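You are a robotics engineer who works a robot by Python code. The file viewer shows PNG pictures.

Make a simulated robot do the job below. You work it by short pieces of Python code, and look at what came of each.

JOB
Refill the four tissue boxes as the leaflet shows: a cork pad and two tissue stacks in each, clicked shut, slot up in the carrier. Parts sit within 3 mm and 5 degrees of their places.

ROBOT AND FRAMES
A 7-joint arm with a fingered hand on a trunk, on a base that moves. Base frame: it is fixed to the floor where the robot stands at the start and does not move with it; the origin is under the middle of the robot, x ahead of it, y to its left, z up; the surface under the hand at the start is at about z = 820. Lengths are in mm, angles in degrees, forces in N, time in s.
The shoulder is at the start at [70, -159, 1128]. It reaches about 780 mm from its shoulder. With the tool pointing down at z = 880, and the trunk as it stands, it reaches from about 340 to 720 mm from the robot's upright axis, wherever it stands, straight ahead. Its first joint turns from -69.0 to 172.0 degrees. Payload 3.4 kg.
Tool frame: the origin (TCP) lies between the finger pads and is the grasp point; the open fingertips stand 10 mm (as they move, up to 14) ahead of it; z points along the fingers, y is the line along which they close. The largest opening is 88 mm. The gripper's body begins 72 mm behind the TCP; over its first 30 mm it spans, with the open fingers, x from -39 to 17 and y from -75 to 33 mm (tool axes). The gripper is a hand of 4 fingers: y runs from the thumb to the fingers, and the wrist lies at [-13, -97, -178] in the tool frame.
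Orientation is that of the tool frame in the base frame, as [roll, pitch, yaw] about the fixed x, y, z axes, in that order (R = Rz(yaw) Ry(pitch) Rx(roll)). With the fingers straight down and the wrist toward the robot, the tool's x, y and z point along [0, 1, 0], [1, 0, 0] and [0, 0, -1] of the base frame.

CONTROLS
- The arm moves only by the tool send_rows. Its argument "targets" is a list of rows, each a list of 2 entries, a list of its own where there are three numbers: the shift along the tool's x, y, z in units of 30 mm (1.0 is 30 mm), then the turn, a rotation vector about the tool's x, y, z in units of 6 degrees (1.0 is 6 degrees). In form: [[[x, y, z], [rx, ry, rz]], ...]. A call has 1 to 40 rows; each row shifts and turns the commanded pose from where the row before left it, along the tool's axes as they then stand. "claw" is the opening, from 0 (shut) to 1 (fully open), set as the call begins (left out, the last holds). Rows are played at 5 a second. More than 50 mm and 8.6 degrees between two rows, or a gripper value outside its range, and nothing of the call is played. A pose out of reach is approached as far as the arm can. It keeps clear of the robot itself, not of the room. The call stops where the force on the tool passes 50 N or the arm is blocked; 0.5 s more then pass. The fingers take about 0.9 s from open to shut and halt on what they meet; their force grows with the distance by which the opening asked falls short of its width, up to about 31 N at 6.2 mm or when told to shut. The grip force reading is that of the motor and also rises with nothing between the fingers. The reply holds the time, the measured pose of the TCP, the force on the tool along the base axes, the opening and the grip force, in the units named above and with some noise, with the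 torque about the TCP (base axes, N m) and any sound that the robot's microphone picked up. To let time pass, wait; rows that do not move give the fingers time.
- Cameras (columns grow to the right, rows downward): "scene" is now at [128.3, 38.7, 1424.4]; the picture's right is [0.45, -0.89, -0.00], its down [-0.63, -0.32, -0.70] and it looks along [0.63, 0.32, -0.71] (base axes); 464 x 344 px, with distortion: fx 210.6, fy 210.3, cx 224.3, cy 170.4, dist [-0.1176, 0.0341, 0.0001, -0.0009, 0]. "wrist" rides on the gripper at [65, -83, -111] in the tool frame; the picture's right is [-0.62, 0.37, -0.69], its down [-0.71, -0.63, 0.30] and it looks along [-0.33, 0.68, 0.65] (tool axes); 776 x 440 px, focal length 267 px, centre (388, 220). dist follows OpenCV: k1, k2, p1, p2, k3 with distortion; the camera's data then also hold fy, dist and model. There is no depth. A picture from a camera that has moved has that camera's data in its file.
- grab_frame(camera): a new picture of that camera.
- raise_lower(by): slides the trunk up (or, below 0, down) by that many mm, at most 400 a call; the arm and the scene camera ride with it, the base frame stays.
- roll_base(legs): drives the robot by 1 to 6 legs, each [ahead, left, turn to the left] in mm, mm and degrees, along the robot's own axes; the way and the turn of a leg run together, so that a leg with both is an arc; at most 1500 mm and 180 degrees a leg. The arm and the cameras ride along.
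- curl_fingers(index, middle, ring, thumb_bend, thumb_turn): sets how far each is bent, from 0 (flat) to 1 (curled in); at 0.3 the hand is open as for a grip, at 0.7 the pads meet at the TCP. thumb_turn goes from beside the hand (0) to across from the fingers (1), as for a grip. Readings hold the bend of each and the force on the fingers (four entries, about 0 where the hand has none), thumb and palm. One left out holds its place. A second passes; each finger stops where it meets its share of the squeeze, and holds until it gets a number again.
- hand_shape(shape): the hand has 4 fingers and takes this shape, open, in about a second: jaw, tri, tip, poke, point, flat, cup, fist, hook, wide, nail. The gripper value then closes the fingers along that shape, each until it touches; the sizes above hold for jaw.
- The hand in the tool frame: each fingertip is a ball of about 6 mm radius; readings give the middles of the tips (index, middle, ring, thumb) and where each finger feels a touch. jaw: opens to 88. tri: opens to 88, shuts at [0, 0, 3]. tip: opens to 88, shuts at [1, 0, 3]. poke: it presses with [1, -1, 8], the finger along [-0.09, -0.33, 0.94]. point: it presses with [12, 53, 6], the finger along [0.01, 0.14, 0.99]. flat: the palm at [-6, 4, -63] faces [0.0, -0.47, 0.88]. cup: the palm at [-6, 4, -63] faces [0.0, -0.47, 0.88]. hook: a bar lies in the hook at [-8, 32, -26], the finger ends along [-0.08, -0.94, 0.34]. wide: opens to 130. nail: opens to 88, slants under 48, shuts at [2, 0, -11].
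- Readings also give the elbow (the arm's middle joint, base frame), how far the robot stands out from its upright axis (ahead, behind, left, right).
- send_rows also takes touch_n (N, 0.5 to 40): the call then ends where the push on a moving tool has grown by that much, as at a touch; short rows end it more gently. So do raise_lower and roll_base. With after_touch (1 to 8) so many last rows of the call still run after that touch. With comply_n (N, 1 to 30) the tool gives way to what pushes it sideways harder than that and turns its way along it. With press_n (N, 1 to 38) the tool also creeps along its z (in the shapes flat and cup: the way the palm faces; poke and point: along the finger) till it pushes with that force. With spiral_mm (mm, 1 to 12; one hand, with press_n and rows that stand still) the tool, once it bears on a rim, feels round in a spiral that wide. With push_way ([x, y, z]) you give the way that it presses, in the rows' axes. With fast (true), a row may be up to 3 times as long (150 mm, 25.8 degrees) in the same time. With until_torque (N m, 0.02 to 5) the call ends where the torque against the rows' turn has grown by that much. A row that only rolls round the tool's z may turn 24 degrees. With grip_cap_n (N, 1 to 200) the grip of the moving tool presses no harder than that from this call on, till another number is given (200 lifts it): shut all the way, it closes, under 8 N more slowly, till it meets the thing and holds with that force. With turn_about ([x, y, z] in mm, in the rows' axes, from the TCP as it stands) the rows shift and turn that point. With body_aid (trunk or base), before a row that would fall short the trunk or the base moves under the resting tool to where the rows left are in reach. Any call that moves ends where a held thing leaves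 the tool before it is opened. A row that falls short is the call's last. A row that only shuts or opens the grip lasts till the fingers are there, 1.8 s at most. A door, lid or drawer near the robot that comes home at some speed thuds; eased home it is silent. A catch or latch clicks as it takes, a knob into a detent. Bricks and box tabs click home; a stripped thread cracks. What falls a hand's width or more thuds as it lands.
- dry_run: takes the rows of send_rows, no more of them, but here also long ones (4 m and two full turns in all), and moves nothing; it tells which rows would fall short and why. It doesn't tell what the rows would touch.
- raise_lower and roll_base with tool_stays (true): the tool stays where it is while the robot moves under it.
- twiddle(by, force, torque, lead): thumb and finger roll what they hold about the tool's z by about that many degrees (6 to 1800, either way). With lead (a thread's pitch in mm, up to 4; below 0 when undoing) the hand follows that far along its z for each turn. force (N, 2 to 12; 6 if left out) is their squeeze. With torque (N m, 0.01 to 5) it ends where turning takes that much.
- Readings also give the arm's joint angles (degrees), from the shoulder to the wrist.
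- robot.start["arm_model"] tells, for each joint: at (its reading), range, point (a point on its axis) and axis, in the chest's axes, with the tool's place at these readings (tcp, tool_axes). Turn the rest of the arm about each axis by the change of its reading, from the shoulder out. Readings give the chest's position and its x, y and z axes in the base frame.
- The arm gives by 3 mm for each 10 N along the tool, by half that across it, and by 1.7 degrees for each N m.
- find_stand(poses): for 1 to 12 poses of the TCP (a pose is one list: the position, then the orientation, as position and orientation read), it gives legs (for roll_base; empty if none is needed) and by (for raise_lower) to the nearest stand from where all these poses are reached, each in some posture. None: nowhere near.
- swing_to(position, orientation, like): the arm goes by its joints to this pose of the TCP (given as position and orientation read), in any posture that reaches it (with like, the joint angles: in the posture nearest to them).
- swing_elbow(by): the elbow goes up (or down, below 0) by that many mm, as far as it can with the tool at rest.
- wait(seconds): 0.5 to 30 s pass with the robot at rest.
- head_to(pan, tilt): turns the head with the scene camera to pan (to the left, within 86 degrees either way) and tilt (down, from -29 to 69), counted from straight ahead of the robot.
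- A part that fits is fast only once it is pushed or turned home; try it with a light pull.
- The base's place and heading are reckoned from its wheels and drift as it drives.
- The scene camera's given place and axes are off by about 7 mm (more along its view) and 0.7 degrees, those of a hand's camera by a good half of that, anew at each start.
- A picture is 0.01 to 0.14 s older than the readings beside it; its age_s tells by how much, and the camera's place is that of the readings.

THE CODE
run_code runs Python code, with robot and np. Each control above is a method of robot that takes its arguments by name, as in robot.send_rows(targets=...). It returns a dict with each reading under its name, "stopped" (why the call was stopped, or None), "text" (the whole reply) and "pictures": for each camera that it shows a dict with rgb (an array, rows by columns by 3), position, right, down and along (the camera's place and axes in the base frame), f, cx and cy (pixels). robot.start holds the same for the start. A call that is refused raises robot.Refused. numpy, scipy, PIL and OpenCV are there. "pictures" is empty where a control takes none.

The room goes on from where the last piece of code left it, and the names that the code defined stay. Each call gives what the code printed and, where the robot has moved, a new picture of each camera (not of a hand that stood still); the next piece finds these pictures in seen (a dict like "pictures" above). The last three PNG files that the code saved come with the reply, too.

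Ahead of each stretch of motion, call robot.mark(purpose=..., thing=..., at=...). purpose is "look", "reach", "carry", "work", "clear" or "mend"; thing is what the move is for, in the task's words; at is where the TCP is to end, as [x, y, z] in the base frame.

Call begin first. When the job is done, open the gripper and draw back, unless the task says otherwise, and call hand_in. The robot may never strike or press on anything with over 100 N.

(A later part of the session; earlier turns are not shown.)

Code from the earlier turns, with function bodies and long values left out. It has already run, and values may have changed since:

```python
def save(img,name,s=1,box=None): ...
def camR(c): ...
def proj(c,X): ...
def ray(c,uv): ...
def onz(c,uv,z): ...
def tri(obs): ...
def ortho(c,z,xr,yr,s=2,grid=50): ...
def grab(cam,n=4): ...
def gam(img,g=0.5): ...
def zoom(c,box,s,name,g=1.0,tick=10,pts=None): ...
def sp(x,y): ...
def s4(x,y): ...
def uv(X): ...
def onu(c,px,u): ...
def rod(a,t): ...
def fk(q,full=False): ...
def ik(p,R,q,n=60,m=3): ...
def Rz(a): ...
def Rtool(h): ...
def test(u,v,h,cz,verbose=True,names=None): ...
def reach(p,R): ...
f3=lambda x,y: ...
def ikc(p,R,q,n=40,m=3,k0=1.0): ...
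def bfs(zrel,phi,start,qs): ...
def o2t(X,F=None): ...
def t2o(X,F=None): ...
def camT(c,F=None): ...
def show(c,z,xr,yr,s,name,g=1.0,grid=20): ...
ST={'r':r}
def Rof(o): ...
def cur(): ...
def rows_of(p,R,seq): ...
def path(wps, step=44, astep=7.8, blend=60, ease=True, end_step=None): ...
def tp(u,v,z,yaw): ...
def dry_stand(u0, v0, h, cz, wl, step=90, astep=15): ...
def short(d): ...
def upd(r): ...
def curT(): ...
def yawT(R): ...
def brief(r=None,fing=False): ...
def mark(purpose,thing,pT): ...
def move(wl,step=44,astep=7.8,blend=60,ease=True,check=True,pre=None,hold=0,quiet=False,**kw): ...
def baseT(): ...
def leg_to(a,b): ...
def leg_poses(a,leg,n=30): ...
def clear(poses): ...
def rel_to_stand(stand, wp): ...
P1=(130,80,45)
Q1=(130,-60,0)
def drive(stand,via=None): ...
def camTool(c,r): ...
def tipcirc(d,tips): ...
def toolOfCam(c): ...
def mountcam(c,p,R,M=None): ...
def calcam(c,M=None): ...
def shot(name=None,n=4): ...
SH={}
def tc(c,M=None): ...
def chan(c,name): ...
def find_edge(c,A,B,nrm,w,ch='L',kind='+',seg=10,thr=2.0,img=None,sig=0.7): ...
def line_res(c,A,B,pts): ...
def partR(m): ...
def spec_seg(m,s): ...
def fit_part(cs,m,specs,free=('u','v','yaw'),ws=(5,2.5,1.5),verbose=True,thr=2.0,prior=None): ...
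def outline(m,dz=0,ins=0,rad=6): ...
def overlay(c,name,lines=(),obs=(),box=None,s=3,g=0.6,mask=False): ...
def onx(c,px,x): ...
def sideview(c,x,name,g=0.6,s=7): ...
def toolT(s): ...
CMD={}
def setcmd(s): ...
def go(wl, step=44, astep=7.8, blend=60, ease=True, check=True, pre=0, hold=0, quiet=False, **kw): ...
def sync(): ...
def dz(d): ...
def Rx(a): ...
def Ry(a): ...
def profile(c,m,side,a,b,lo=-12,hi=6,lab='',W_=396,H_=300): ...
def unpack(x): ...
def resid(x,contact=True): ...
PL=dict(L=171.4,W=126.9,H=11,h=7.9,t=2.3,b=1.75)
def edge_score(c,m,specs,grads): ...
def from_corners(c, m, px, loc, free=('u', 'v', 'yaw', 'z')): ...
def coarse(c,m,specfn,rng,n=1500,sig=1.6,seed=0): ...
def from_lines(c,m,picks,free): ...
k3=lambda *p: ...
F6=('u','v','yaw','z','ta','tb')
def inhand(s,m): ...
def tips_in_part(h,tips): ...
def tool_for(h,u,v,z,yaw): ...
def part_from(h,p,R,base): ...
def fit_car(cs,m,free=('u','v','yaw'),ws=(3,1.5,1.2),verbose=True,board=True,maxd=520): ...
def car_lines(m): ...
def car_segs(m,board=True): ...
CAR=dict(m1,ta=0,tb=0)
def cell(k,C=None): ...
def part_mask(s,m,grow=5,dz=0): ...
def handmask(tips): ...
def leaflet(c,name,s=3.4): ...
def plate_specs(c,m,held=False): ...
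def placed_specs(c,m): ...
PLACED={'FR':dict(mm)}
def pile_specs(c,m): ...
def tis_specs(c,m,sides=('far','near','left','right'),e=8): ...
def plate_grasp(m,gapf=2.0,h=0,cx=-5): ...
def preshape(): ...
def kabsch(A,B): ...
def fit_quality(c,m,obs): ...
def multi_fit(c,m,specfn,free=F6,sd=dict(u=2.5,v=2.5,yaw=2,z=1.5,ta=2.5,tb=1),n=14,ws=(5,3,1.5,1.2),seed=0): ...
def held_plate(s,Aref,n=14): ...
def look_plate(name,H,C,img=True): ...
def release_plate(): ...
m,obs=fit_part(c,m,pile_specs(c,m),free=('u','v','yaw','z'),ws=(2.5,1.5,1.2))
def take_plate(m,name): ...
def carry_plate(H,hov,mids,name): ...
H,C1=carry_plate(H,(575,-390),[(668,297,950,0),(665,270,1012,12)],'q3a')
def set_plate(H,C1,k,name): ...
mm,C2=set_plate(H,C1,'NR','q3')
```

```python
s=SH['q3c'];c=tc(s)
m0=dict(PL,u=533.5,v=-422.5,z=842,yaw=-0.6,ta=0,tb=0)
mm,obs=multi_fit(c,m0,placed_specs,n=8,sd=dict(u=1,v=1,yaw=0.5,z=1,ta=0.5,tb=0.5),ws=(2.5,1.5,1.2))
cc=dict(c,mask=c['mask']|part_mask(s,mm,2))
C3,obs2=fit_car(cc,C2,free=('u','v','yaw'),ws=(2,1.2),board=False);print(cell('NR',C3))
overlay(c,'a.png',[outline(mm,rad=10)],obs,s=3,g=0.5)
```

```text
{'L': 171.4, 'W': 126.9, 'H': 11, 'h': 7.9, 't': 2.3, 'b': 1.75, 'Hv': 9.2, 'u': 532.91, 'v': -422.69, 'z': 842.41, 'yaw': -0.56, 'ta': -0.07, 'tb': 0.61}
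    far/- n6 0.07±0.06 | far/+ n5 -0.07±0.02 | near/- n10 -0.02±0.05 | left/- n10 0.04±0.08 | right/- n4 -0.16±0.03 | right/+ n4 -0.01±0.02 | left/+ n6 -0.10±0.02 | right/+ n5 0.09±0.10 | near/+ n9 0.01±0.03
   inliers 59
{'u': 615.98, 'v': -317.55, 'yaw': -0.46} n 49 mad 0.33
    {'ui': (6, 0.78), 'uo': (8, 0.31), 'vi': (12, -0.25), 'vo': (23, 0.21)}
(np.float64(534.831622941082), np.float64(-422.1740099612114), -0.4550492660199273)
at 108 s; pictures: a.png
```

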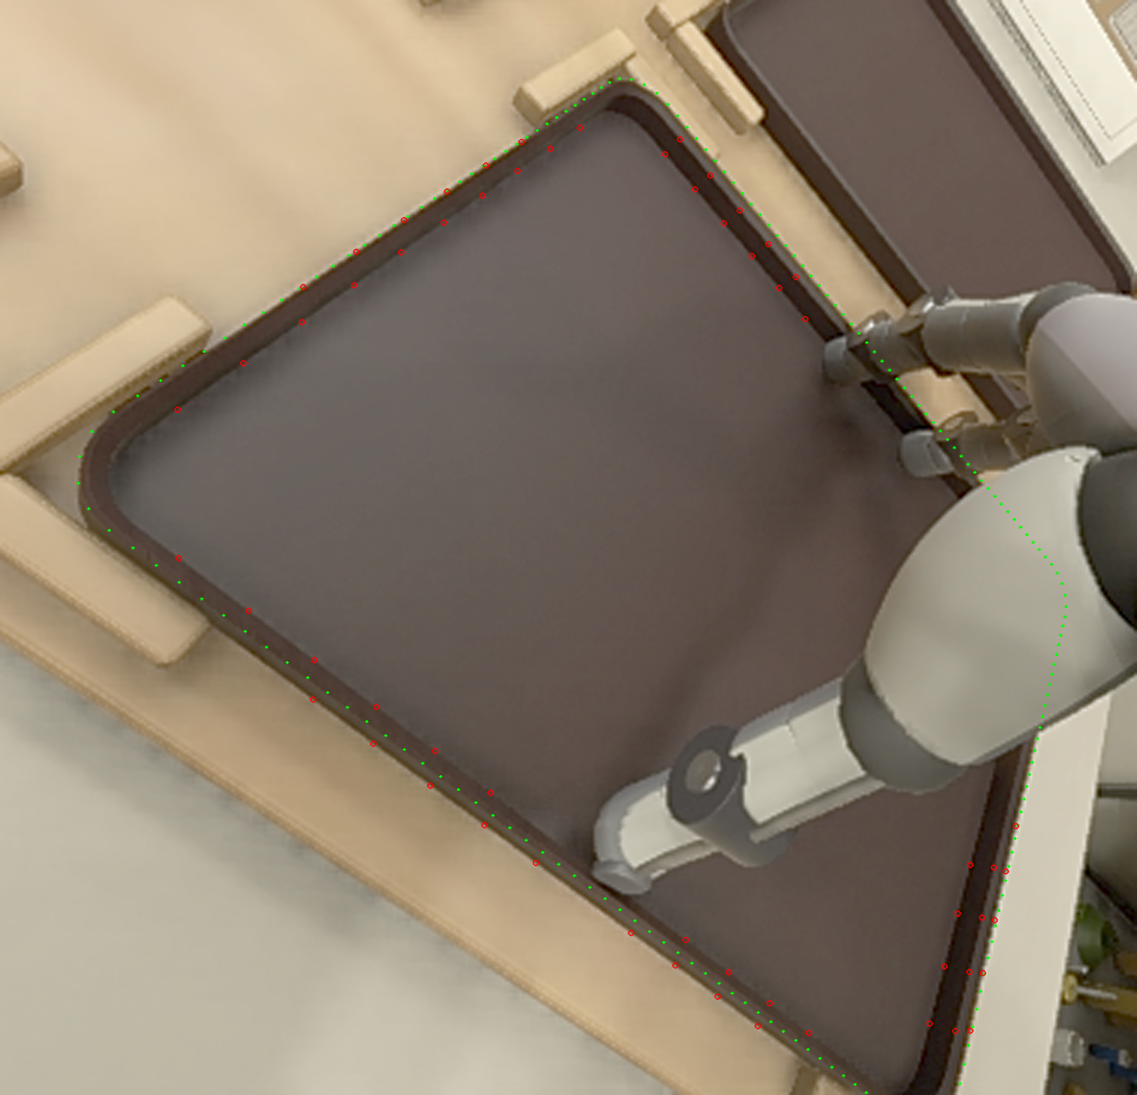

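```python
mark('clear','box base plate',CMD['p']+[0,0,30])
r=upd(robot.curl_fingers(thumb_bend=0.38));brief(r,True)
s=shot('q3d');c=tc(s)
mm,obs=multi_fit(c,mm,placed_specs,n=3,sd=dict(u=1,v=1,yaw=0.5,z=1,ta=0.5,tb=0.5),ws=(2.5,1.5,1.2))
print(tips_in_part(inhand(s,mm),r['fingertips']))
```

```text
t 109.4 TCP [ 528.12 -424.04  840.4 ] yaw -0.5 tilt [-3.68  2.13] F [-1.4, -2.7, 2.4] T [-0.06, -0.2, -0.09] gap 90.4 grip 3.4 stop None
  bend [0.18, 0.04, 0.21, 0.33, 1.0] ff [3.1, 0.0, 3.3, 0.0, 0.1, 0.0] tips [[9.4, 62.0, -4.8], [-9.3, 84.0, -12.0], [-23.6, 60.9, -3.0], [-21.1, -38.7, -0.2]]
   ['mean force: [-2.08, 0.35, 1.44]', 'touch: [[6.4, 70.1, -2.7], -, [-25.1, 63.2, 0.3], -]']
{'L': 171.4, 'W': 126.9, 'H': 11, 'h': 7.9, 't': 2.3, 'b': 1.75, 'Hv': 9.2, 'u': 533.88, 'v': -422.22, 'z': 842.01, 'yaw': -0.63, 'ta': -1.3, 'tb': 0.11}
    far/- n5 -0.10±0.33 | near/- n12 -0.04±0.05 | left/- n10 0.29±0.38 | right/+ n4 -0.02±0.06 | left/+ n6 -0.52±0.09 | right/+ n4 0.00±0.36 | near/+ n7 1.59±0.96
   inliers 33
[[ 55.76   8.95   0.14]
 [ 78.24  -9.99   4.74]
 [ 54.66 -23.89  -3.61]
 [-44.92 -21.97   0.19]]
at 109 s; pictures: scene, wrist
```

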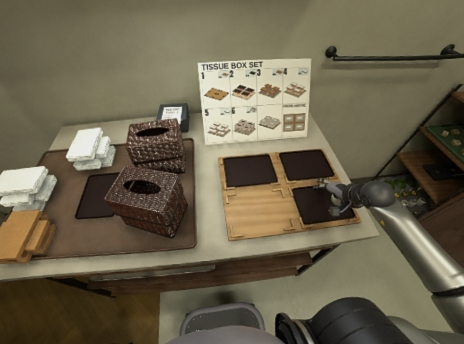

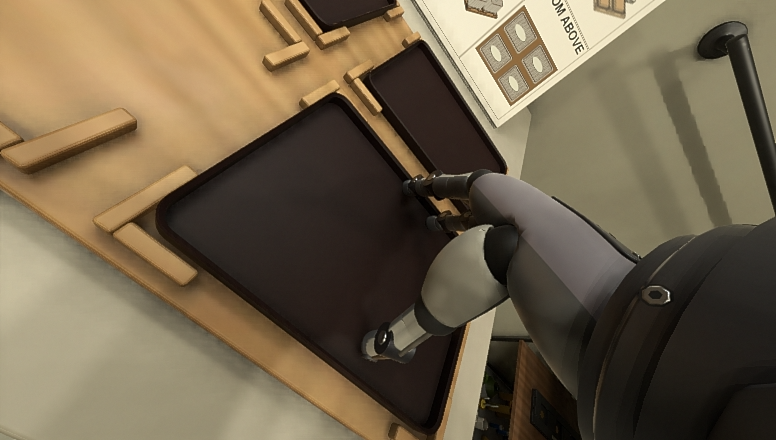

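```python
mm,obs=multi_fit(c,dict(mm,u=536,z=843,ta=0.5,tb=-0.5),placed_specs,n=10,sd=dict(u=1,v=1,yaw=1,z=1.5,ta=1.5,tb=1),ws=(3,1.5,1.2))
setcmd(s)
def rise_off(h=40):
    p0=CMD['p'].copy();R0=CMD['R']
    r=go([(p0+[-4,0,2],R0),(p0+[-6,0,h],R0)],step=14,blend=2)
    if r['stopped']: r=go([(p0+[-6,0,h],R0)],step=20)
    return r
r=rise_off()
def check_plate(name,k,C,u0=None):
    s=shot(name);c=tc(s);setcmd(s);u,v,y=cell(k,C)
    mm,obs=multi_fit(c,dict(PL,u=u,v=v,z=842,yaw=y,ta=0,tb=0),placed_specs,n=5,sd=dict(u=1,v=1,yaw=0.7,z=0.7,ta=0.5,tb=0.5),ws=(3,1.5,1.2))
    cc=dict(c,mask=c['mask']|part_mask(s,mm,2))
    C3,obs2=fit_car(cc,C,free=('u','v'),ws=(2,1.2),board=False);print('cell',cell(k,C3))
    show(c,836.5,(int(u)-90,int(u)+85),(int(v)-105,int(v)+115),5,'b.png',0.6,10)
    PLACED[k]=dict(mm);return mm
mm=check_plate('q3e','NR',C3)
```

```text
{'L': 171.4, 'W': 126.9, 'H': 11, 'h': 7.9, 't': 2.3, 'b': 1.75, 'Hv': 9.2, 'u': 536.62, 'v': -419.85, 'z': 842.38, 'yaw': -0.49, 'ta': -0.16, 'tb': 0.05}
    far/- n6 0.07±0.05 | far/+ n6 -0.06±0.03 | near/- n14 -0.02±0.04 | left/- n10 0.02±0.08 | right/- n3 -0.16±0.01 | right/+ n3 0.02±0.04 | left/+ n6 -0.03±0.01 | right/+ n4 0.13±0.06 | near/+ n10 0.03±0.01
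   inliers 62
t 110.9 TCP [ 522.9  -424.14  879.3 ] yaw -0.4 tilt [-3.87  2.33] F [-0.1, -1.9, 0.1] T [0.01, 0.0, -0.01] gap 88.6 grip 0.1 stop None
  bend [0.18, 0.04, 0.19, 0.33, 1.0] ff [0.1, 0.0, 0.1, 0.1, 0.0, 0.0] tips [[6.5, 61.9, -4.2], [-9.3, 84.0, -12.0], [-25.2, 63.3, -4.6], [-21.1, -38.7, -0.2]]
   ["joints allow a turn about the tool's z of: [340.0, 0.0]"]
{'L': 171.4, 'W': 126.9, 'H': 11, 'h': 7.9, 't': 2.3, 'b': 1.75, 'Hv': 9.2, 'u': 536.41, 'v': -421.67, 'z': 843.73, 'yaw': -0.52, 'ta': -0.01, 'tb': -0.03}
    far/- n13 0.07±0.04 | far/+ n12 -0.11±0.02 | near/- n15 -0.05±0.05 | left/- n10 -0.05±0.09 | right/- n2 0.03±0.01 | right/+ n2 0.00±0.00 | left/+ n6 0.02±0.02 | right/+ n2 0.05±0.01 | near/+ n10 0.09±0.03
   inliers 72
{'u': 615.74, 'v': -317.94} n 39 mad 0.11
    {'ui': (3, 0.06), 'vi': (12, -0.12), 'vo': (24, 0.06)}
cell (np.float64(534.586712556947), np.float64(-422.5662571260353), -0.4550492660199273)
at 111 s; pictures: scene, wrist, b.png
```

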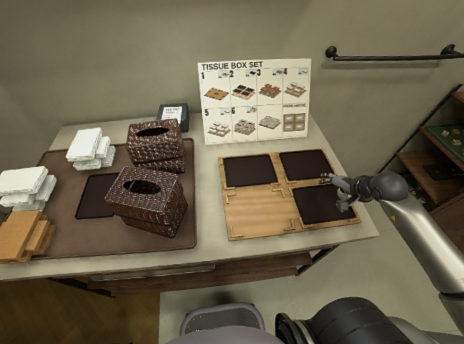

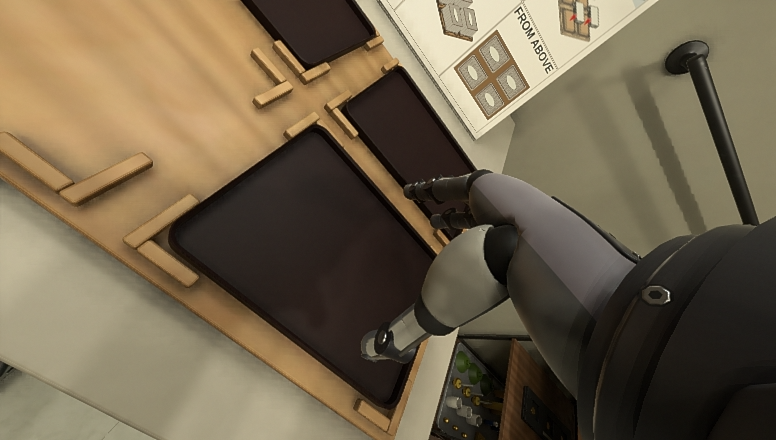

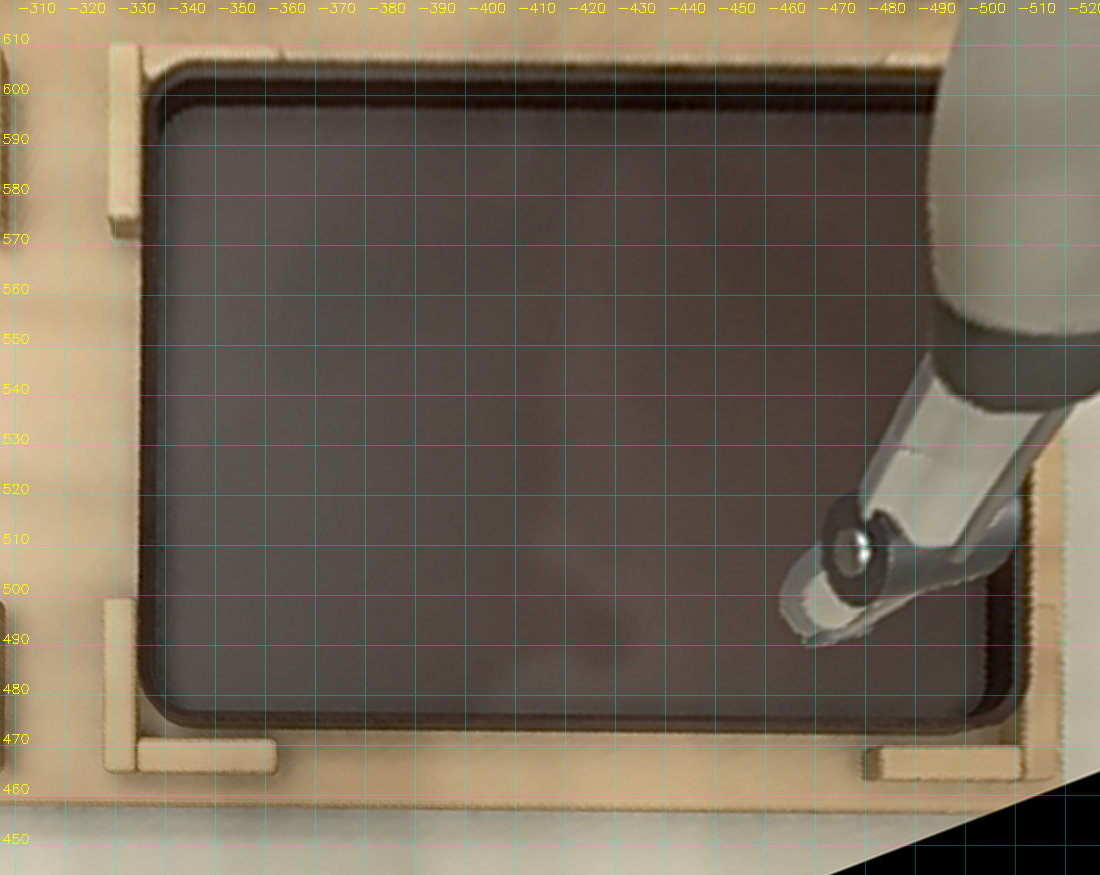

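```python
m=dict(PL,u=668,v=297.5,z=835,yaw=-91.5)
wh=plate_grasp(m,h=180);w=rel_to_stand(P1,wh)
mark('reach','box base plate',wh[0])
r=go([(CMD['p']+[20,20,90],Rz(-25)@CMD['R']),w],claw=0.66)
r=drive(P1)
s=shot('p4a');setcmd(s);c=tc(s)
m,obs=fit_part(c,m,plate_specs(c,m,True),free=('u','v','yaw','z'),ws=(5,2.5,1.5,1.2))
overlay(c,'a.png',[outline(m,rad=10)],obs,s=3,g=0.45)
```

```text
t 116.0 TCP [ 679.52 -271.12 1008.8 ] yaw -136.4 tilt [4.38 0.16] F [-0.7, -0.4, 1.0] T [0.01, -0.02, -0.03] gap 81.1 grip 0.1 stop None
  bend [0.32, 0.31, 0.31, 0.34, 0.97] ff [0.0, 0.1, 0.0, 0.0, 0.0, 0.0] tips [[4.8, 47.0, 3.1], [-8.8, 48.2, 2.5], [-22.7, 49.8, 1.1], [-1.3, -50.3, 0.9]]
   ["joints allow a turn about the tool's z of: [210.0, -160.0]"]
base [131.25  80.37  44.3 ] stop None
t 118.5 TCP [ 674.99  303.15 1009.9 ] yaw -92.8 tilt [3.07 3.34] F [-0.2, -0.2, -0.5] T [-0.02, 0.02, -0.03] gap 81.1 grip 0.2 stop None
{'L': 171.4, 'W': 126.9, 'H': 11, 'h': 7.9, 't': 2.3, 'b': 1.75, 'Hv': 9.2, 'u': 668.31, 'v': 293.8, 'z': 834.42, 'yaw': -91.62}
    far/- n15 0.10±0.02 | far/+ n15 -0.15±0.05 | near/- n15 -0.19±0.05 | near/+ n15 0.21±0.10 | left/- n10 -0.12±0.05 | left/+ n10 0.07±0.04 | right/- n1 0.20±0.00 | right/+ n1 0.13±0.00 | right/+ n1 0.08±0.00
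at 118 s; pictures: scene, wrist, a.png
```

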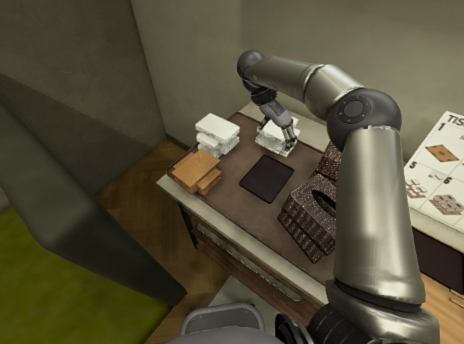

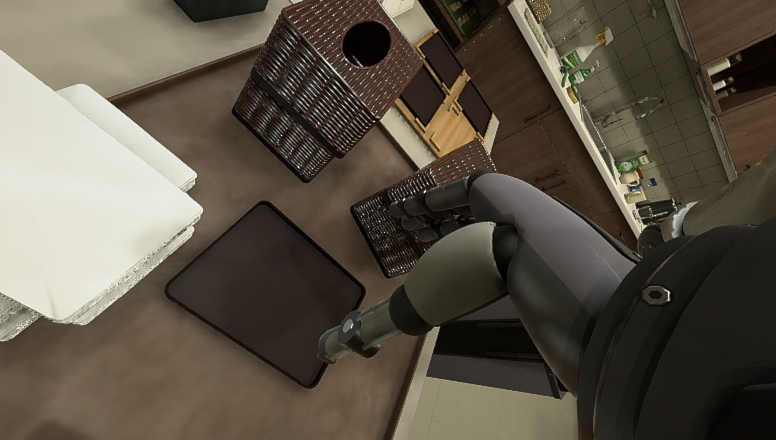

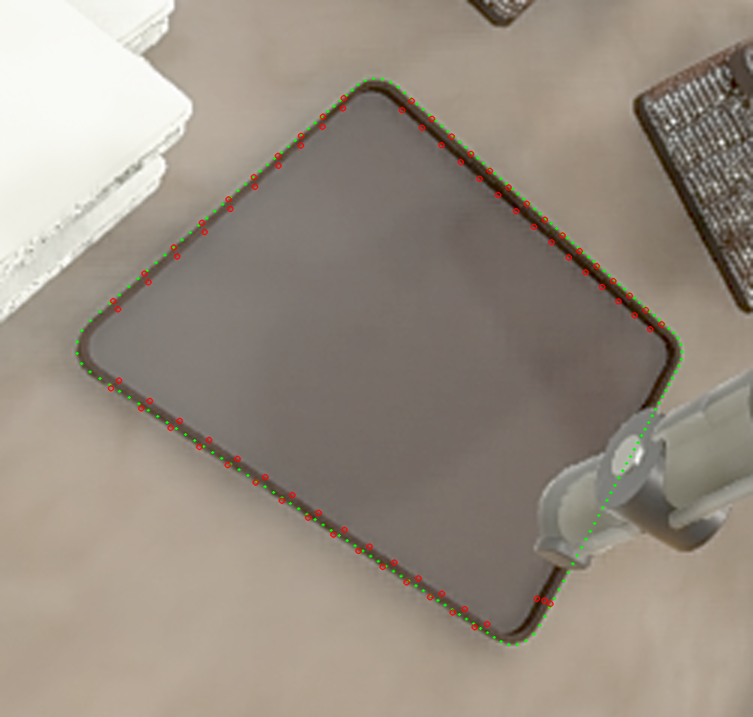

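```python
mark('reach','box base plate',plate_grasp(m)[0])
preshape()
r=go([plate_grasp(m,h=14,cx=-3)],step=32,hold=1)
s=shot('p4b');setcmd(s);c=tc(s);print(c['position'])
m,obs=fit_part(c,m,plate_specs(c,m,True),free=('u','v','yaw','z'),ws=(2.5,1.5,1.2))
w=plate_grasp(m,gapf=2.0,h=-0.6,cx=-3)
print('planned',tips_in_part((w[1].T@(np.array([m['u'],m['v'],m['z']])-w[0]),w[1].T@partR(m)),r['fingertips']))
zoom(grab('scene',4),(235,95,320,190),10,'a.png',0.8)
```

```text
tips [[5.9, 59.6, -2.9], [-8.9, 83.0, -9.8], [-25.9, 63.1, -5.7], [-0.1, -41.4, 1.3]]
t 121.6 TCP [670.31 302.38 847.4 ] yaw -92.2 tilt [2.92 2.98] F [-0.6, 0.4, -0.5] T [0.01, 0.01, 0.0] gap 88.2 grip 0.1 stop None
  bend [0.2, 0.04, 0.19, 0.33, 1.0] ff [0.1, 0.0, 0.0, 0.0, 0.0, 0.0] tips [[6.5, 61.0, -2.6], [-8.8, 84.7, -12.2], [-25.9, 63.1, -5.7], [-0.3, -41.8, 2.8]]
   ["joints allow a turn about the tool's z of: [210.0, -310.0]"]
[732.79 380.01 965.93]
{'L': 171.4, 'W': 126.9, 'H': 11, 'h': 7.9, 't': 2.3, 'b': 1.75, 'Hv': 9.2, 'u': 667.87, 'v': 293.45, 'z': 834.12, 'yaw': -91.51}
    far/- n7 -0.05±0.03 | far/+ n6 -0.10±0.01 | far/+ n6 0.11±0.04 | near/- n15 -0.02±0.05 | near/+ n15 0.02±0.04 | left/- n10 0.00±0.06 | left/+ n10 -0.05±0.06 | right/- n3 -0.11±0.01 | right/+ n3 -0.07±0.03 | right/+ n4 0.19±0.02
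planned [[ 51.77   8.6   -3.72]
 [ 75.76  -7.42   3.75]
 [ 53.56 -23.93  -2.21]
 [-51.26   3.36  -3.29]]
scene pos sd [0. 0. 0.]
at 122 s; pictures: scene, wrist, a.png
```

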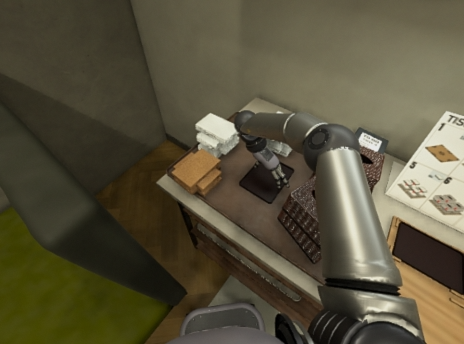

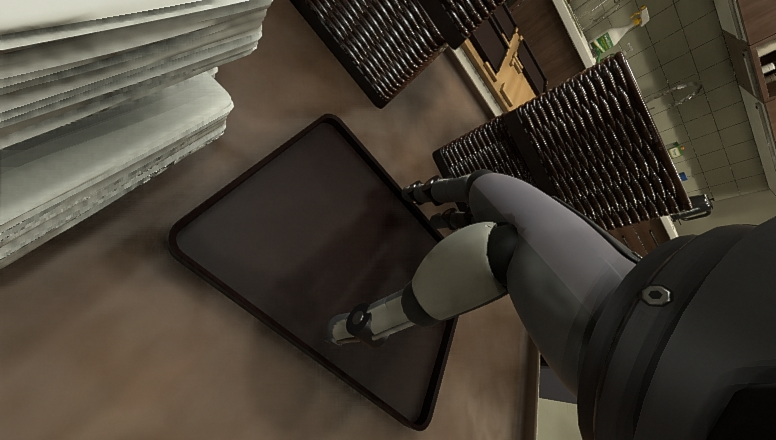

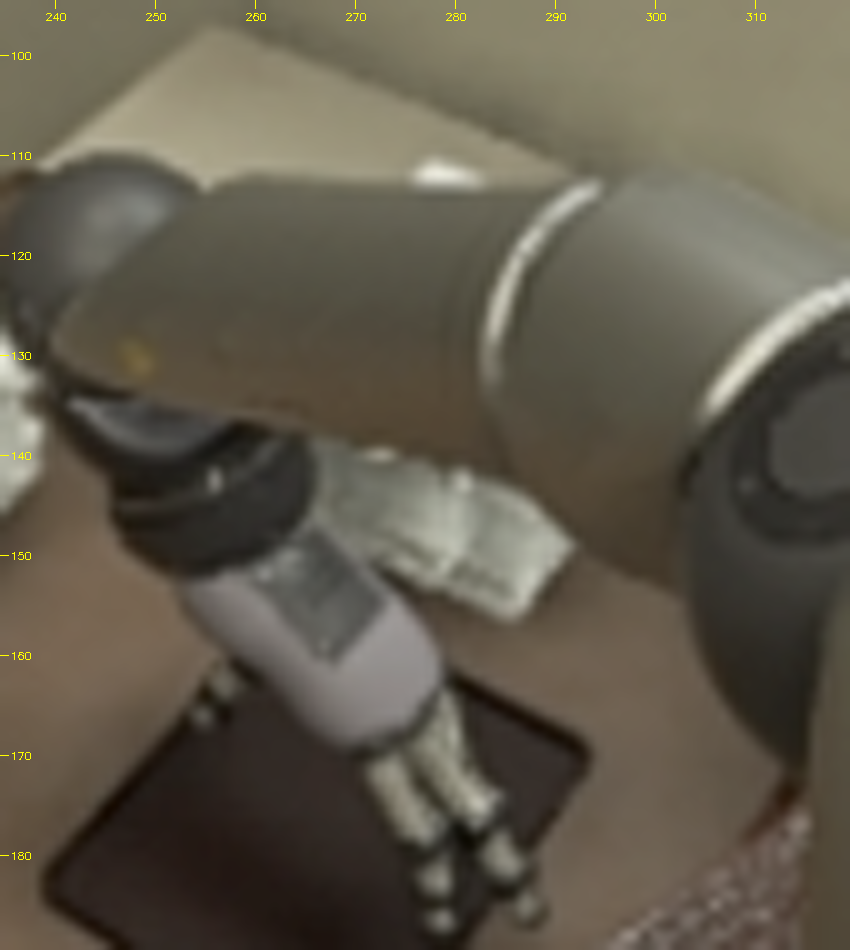

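```python
H,m_=take_plate(m,'p4')
```

```text
t 123.4 TCP [667.62 302.4  831.1 ] yaw -92.3 tilt [2.34 3.5 ] F [0.7, -1.0, -0.3] T [-0.01, 0.02, -0.01] gap 95.1 grip 0.8 stop None
  bend [0.17, 0.04, 0.19, 0.33, 1.0] ff [0.7, 0.0, 0.0, 0.0, 0.7, 0.1] tips [[7.1, 64.7, -5.1], [-8.8, 84.7, -12.2], [-25.2, 64.2, -4.8], [6.4, -45.4, 2.1]]
   ['touch: [[3.3, 71.0, -4.2], -, -, [7.6, -48.8, 6.1]]', "joints allow a turn about the tool's z of: [210.0, -310.0]"]
t 124.5 TCP [667.85 302.86 831.1 ] yaw -92.3 tilt [2.44 3.4 ] F [0.1, 0.4, 1.9] T [0.08, -0.02, -0.01] gap 97.0 grip 8.3 stop None
  bend [0.19, 0.04, 0.2, 0.33, 0.91] ff [3.4, 0.0, 6.3, 0.1, 7.6, 0.0] tips [[7.8, 60.9, -2.3], [-8.8, 84.7, -12.2], [-24.5, 63.1, -3.4], [24.4, -49.5, -1.8]]
   ['mean force: [-0.07, -0.05, 1.45]', 'touch: [[4.2, 66.3, -0.3], -, [-21.7, 67.6, -5.0], [20.8, -54.9, 2.7]]']
{'L': 171.4, 'W': 126.9, 'H': 11, 'h': 7.9, 't': 2.3, 'b': 1.75, 'Hv': 9.2, 'u': 668.63, 'v': 297.24, 'z': 834.29, 'yaw': -92.33, 'ta': 0.02, 'tb': 0.06}
    far/- n5 0.03±0.02 | far/+ n5 -0.04±0.02 | near/- n12 -0.00±0.05 | left/- n10 -0.05±0.10 | right/- n4 -0.01±0.05 | right/+ n4 0.03±0.02
   inliers 40
[ 53.75   8.51  -3.8   55.93 -23.8   -4.17 -56.44  25.1    3.2 ]
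Traceback (most recent call last):
  File "code78", line 1, in <module>
    H,m_=take_plate(m,'p4')
         ~~~~~~~~~~^^^^^^^^
  File "code66", line 8, in take_plate
    assert r['finger forces'][4]>2.5 and A[:,2].max()<0.6
           ^^^^^^^^^^^^^^^^^^^^^^^^^^^^^^^^^^^^^^^^^^^^^^
AssertionError
at 124 s; pictures: scene, wrist
```

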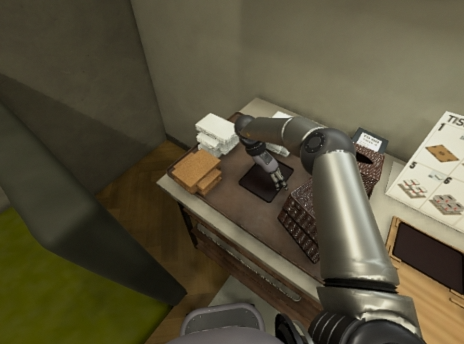

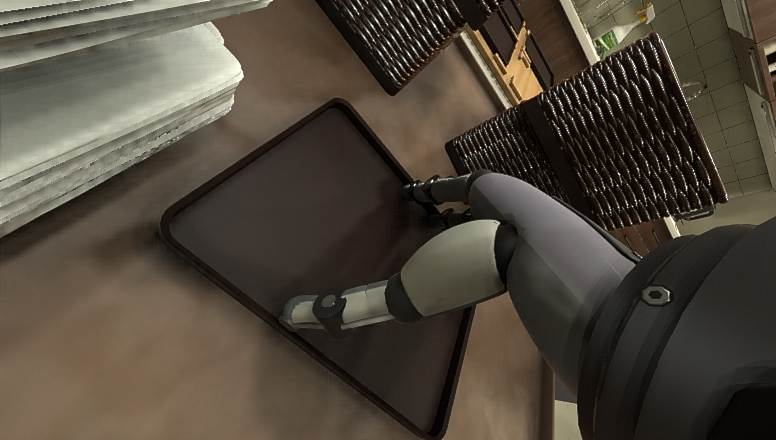

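```python
s=shot('p4c2');c=tc(s)
m1_,obs=multi_fit(c,dict(m,u=668.6,v=297.2,yaw=-92.3,ta=0,tb=0),pile_specs,n=3,sd=dict(u=1,v=1,yaw=1,z=0.5,ta=0.5,tb=0.5))
p,R=toolT(s);print(p,yawT(R))
tips=np.array(ST['r']['fingertips'])@R.T+p;print(tips)
overlay(c,'a.png',[outline(m1_,rad=10),outline(m1_,7.9,2.3,rad=8),tips],box=(220,160,480,380),s=5,g=0.5)
for k in ['p2c','p3c','p2d','p3d']:
    if k in SH: print(k,toolT(SH[k])[0],SH[k]['r']['fingertips'])
```

```text
{'L': 171.4, 'W': 126.9, 'H': 11, 'h': 7.9, 't': 2.3, 'b': 1.75, 'Hv': 9.2, 'u': 668.63, 'v': 297.25, 'z': 834.3, 'yaw': -92.33, 'ta': 0.03, 'tb': 0.07}
    far/- n5 0.03±0.02 | far/+ n5 -0.05±0.01 | near/- n12 -0.01±0.05 | left/- n10 -0.05±0.10 | right/- n4 -0.01±0.05 | right/+ n4 0.04±0.02
   inliers 40
[669.73 304.41 831.64] -92.31328729830513
[[674.96 243.2  830.44]
 [656.99 219.58 838.13]
 [642.58 242.33 830.06]
 [696.   352.61 837.56]]
p2c [672.57 307.32 854.09] [[7.5, 60.5, -2.6], [-10.1, 84.5, -12.3], [-24.9, 61.0, -4.2], [0.8, -50.4, 0.7]]
p3c [659.52 298.11 843.57] [[6.4, 60.9, -4.0], [-9.3, 84.0, -12.0], [-24.2, 64.0, -5.4], [4.5, -46.6, 2.6]]
p2d [671.13 308.54 876.59] [[6.7, 56.7, -1.0], [-10.1, 84.5, -12.3], [-26.2, 63.5, -6.0], [-14.1, -50.8, -2.5]]
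p3d [660.05 297.44 868.19] [[6.6, 62.3, -4.1], [-9.3, 84.0, -12.0], [-24.2, 64.1, -5.9], [6.3, -47.3, 2.1]]
at 124 s; pictures: a.png
```

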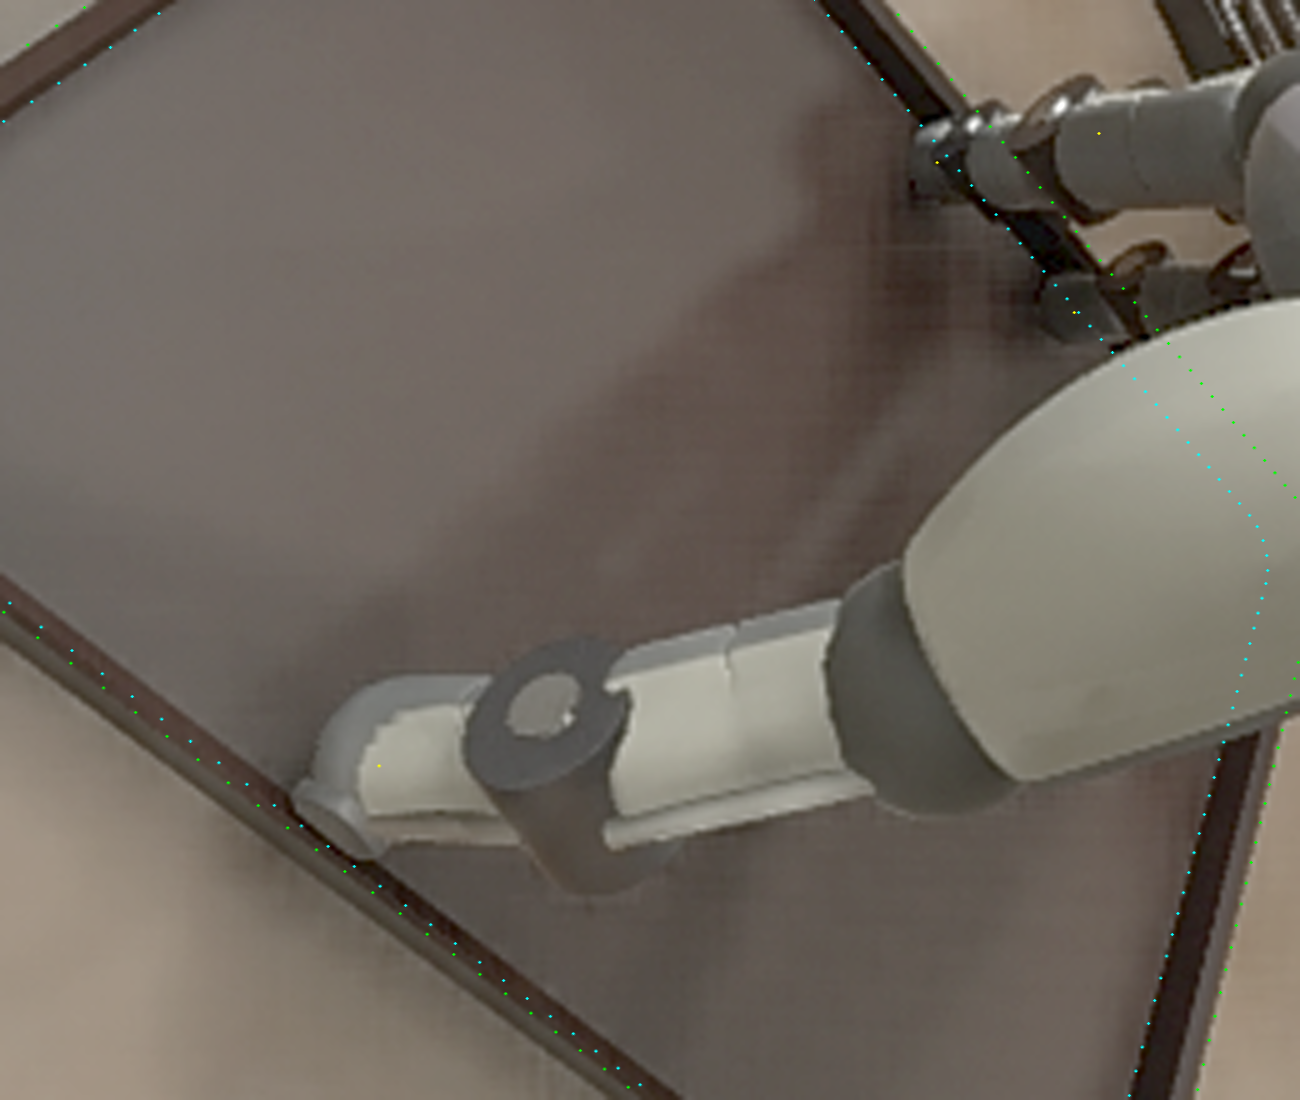

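```python
mark('mend','box base plate',CMD['p'])
r=upd(robot.curl_fingers(thumb_bend=0.38,thumb_turn=1.0));brief(r,True)
s=shot('p4c3');c=tc(s)
m1_,obs=multi_fit(c,m1_,pile_specs,n=3,sd=dict(u=1,v=1,yaw=1,z=0.5,ta=0.5,tb=0.5))
print(tips_in_part(inhand(s,m1_),r['fingertips']))
p,R=toolT(s);tips=np.array(ST['r']['fingertips'])@R.T+p
overlay(c,'a.png',[outline(m1_,rad=10),outline(m1_,7.9,2.3,rad=8),tips],box=(220,160,480,380),s=4,g=0.5)
```

```text
t 125.9 TCP [667.93 302.42 831.2 ] yaw -92.5 tilt [2.46 3.49] F [0.7, -0.5, 1.7] T [-0.05, 0.03, -0.01] gap 91.5 grip 0.9 stop None
  bend [0.18, 0.04, 0.19, 0.33, 1.0] ff [0.3, 0.0, 1.0, 0.1, 0.6, 0.0] tips [[7.1, 61.7, -3.7], [-8.8, 84.7, -12.2], [-23.8, 63.3, -4.5], [-11.2, -42.0, 0.8]]
   ['mean force: [-0.03, 0.0, 1.14]', 'touch: [-, -, [-23.8, 62.6, 0.6], [-11.5, -41.5, 7.1]]']
{'L': 171.4, 'W': 126.9, 'H': 11, 'h': 7.9, 't': 2.3, 'b': 1.75, 'Hv': 9.2, 'u': 660.4, 'v': 290.39, 'z': 834.85, 'yaw': -83.68, 'ta': 0.02, 'tb': -0.08}
    far/- n6 0.03±0.05 | far/+ n6 -0.02±0.06 | near/- n11 0.03±0.06 | left/- n10 -0.01±0.05 | right/- n3 -0.02±0.02 | right/+ n3 0.01±0.03
   inliers 39
[[ 50.84   8.06  -2.49]
 [ 71.6  -11.51   3.85]
 [ 47.77 -22.74  -3.07]
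 [-54.52   5.69  -1.07]]
at 126 s; pictures: scene, wrist, a.png
```

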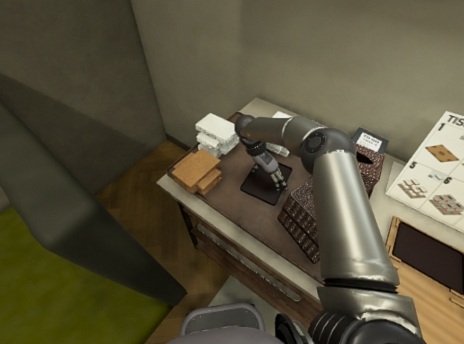

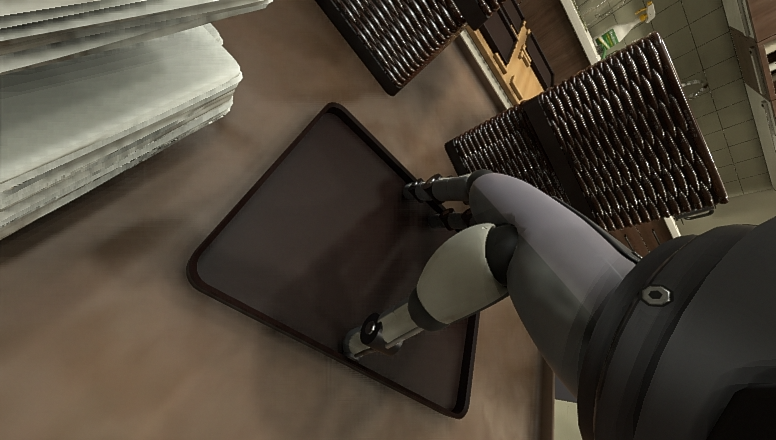

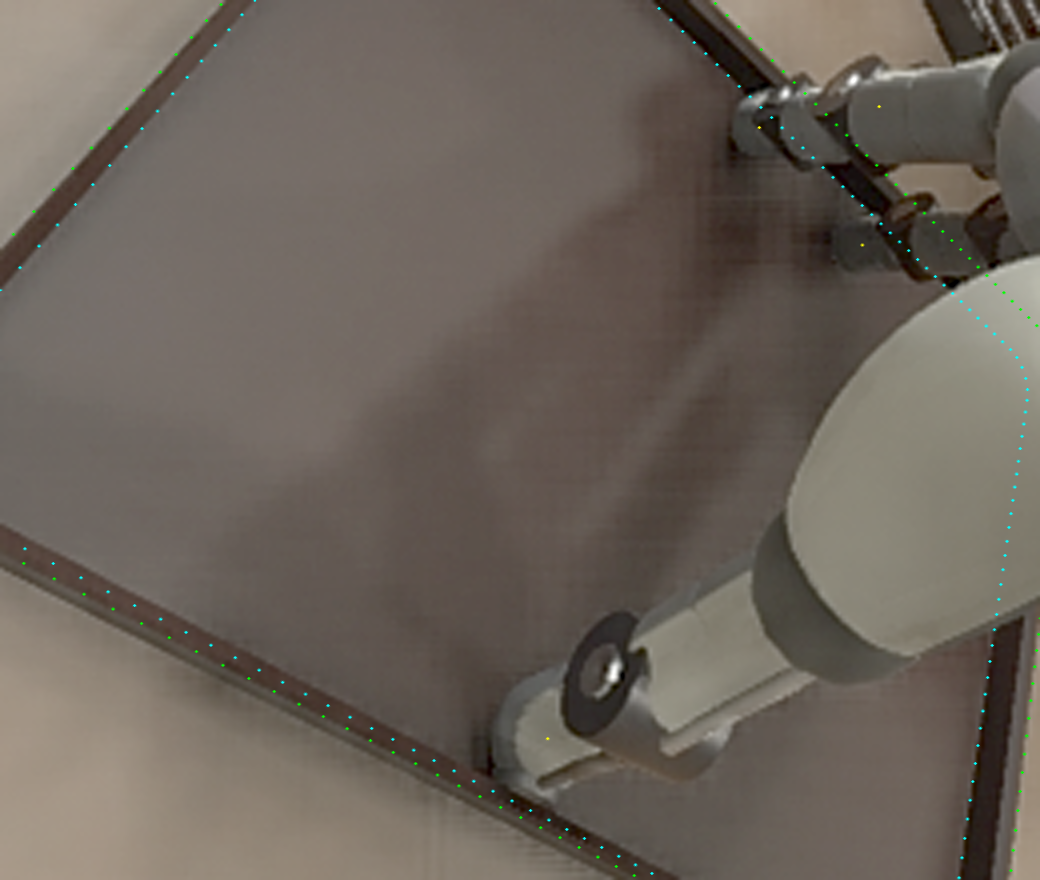

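```python
r=upd(robot.curl_fingers(thumb_bend=0.25));brief(r,True)
s=shot('p4c4');c=tc(s)
m1_,obs=multi_fit(c,dict(m1_,yaw=-88,v=294,u=662),pile_specs,n=12,sd=dict(u=4,v=3,yaw=3,z=0.5,ta=0.5,tb=0.5))
print(tips_in_part(inhand(s,m1_),r['fingertips']))
p,R=toolT(s);tips=np.array(ST['r']['fingertips'])@R.T+p
overlay(c,'a.png',[outline(m1_,rad=10),outline(m1_,7.9,2.3,rad=8),tips],box=(260,160,520,400),s=4,g=0.5)
```

```text
t 127.4 TCP [668.19 302.97 831.6 ] yaw -92.4 tilt [2.45 3.49] F [-0.6, -0.6, 1.1] T [-0.14, -0.02, 0.0] gap 90.5 grip 1.1 stop None
  bend [0.2, 0.04, 0.19, 0.01, 1.0] ff [0.5, 0.0, 1.1, 0.0, 0.1, 0.0] tips [[6.2, 60.3, -3.6], [-8.8, 84.7, -12.2], [-24.5, 63.5, -5.3], [-6.2, -42.5, 1.2]]
   ['mean force: [-0.06, 0.03, 1.18]', 'touch: [[5.0, 62.1, 0.6], -, [-24.3, 63.2, 0.5], -]']
{'L': 171.4, 'W': 126.9, 'H': 11, 'h': 7.9, 't': 2.3, 'b': 1.75, 'Hv': 9.2, 'u': 665.98, 'v': 292.46, 'z': 834.91, 'yaw': -89.74, 'ta': 0.12, 'tb': 0.01}
    far/- n6 0.01±0.02 | far/+ n6 -0.02±0.02 | near/- n12 -0.01±0.04 | left/- n10 -0.01±0.05 | right/- n3 -0.03±0.02 | right/+ n4 0.02±0.03
   inliers 41
[[ 50.59   7.24  -2.34]
 [ 74.75  -9.15   4.15]
 [ 52.49 -23.62  -2.06]
 [-52.77  -0.5   -1.34]]
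at 128 s; pictures: scene, wrist, a.png
```

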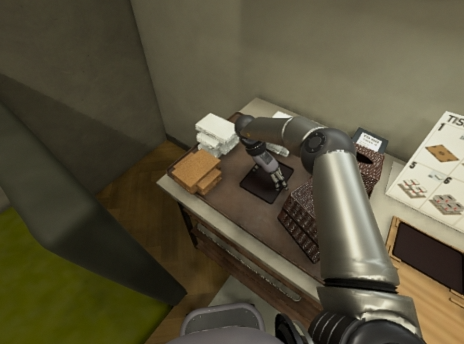

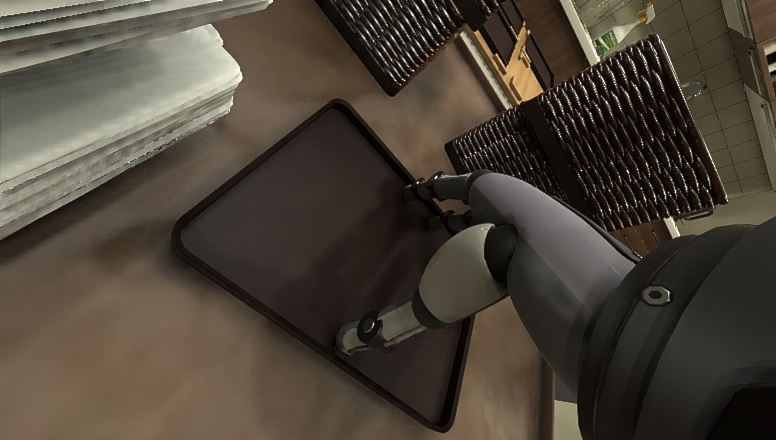

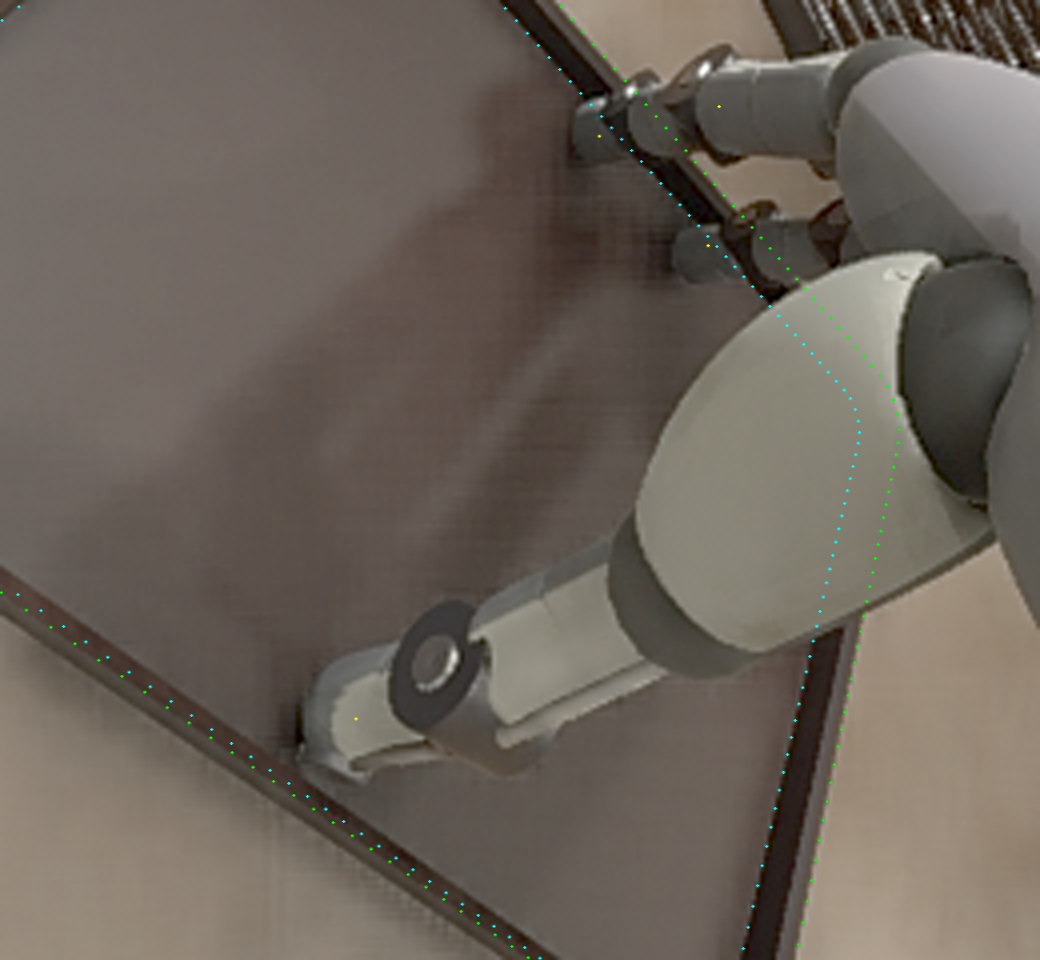

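```python
r=upd(robot.curl_fingers(thumb_bend=0.24));brief(r,True)
s=shot('p4c5');c=tc(s)
m1_,obs=multi_fit(c,dict(m1_,yaw=-91,v=295,u=666),pile_specs,n=12,sd=dict(u=4,v=3,yaw=3,z=0.5,ta=0.5,tb=0.5))
print(tips_in_part(inhand(s,m1_),r['fingertips']))
p,R=toolT(s);tips=np.array(ST['r']['fingertips'])@R.T+p
overlay(c,'a.png',[outline(m1_,rad=10),outline(m1_,7.9,2.3,rad=8),tips],box=(260,160,520,400),s=4,g=0.5)
```

```text
t 129.1 TCP [667.53 302.84 833.5 ] yaw -92.4 tilt [2.36 3.7 ] F [-1.6, -0.2, 4.7] T [0.17, 0.11, 0.05] gap 102.9 grip 2.5 stop None
  bend [0.18, 0.04, 0.19, 0.23, 1.0] ff [0.1, 0.1, 0.0, 0.0, 4.2, 0.0] tips [[7.1, 63.3, -5.6], [-8.8, 84.7, -12.2], [-23.7, 64.5, -4.7], [-24.8, -49.8, -3.4]]
   ['mean force: [-0.05, -0.21, 1.28]', 'touch: [-, -, -, [-24.2, -49.2, -0.2]]']
{'L': 171.4, 'W': 126.9, 'H': 11, 'h': 7.9, 't': 2.3, 'b': 1.75, 'Hv': 9.2, 'u': 669.92, 'v': 290.34, 'z': 833.77, 'yaw': -87.57, 'ta': 0.02, 'tb': 0.06}
    far/- n6 0.01±0.03 | far/+ n6 -0.01±0.02 | near/- n10 0.02±0.04 | left/- n10 -0.02±0.05 | right/- n2 -0.02±0.00 | right/+ n3 0.01±0.03
   inliers 37
[[ 50.18   1.14   0.94]
 [ 70.55 -16.71   5.48]
 [ 48.74 -29.59  -1.2 ]
 [-65.1  -21.35   5.15]]
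at 129 s; pictures: scene, wrist, a.png
```

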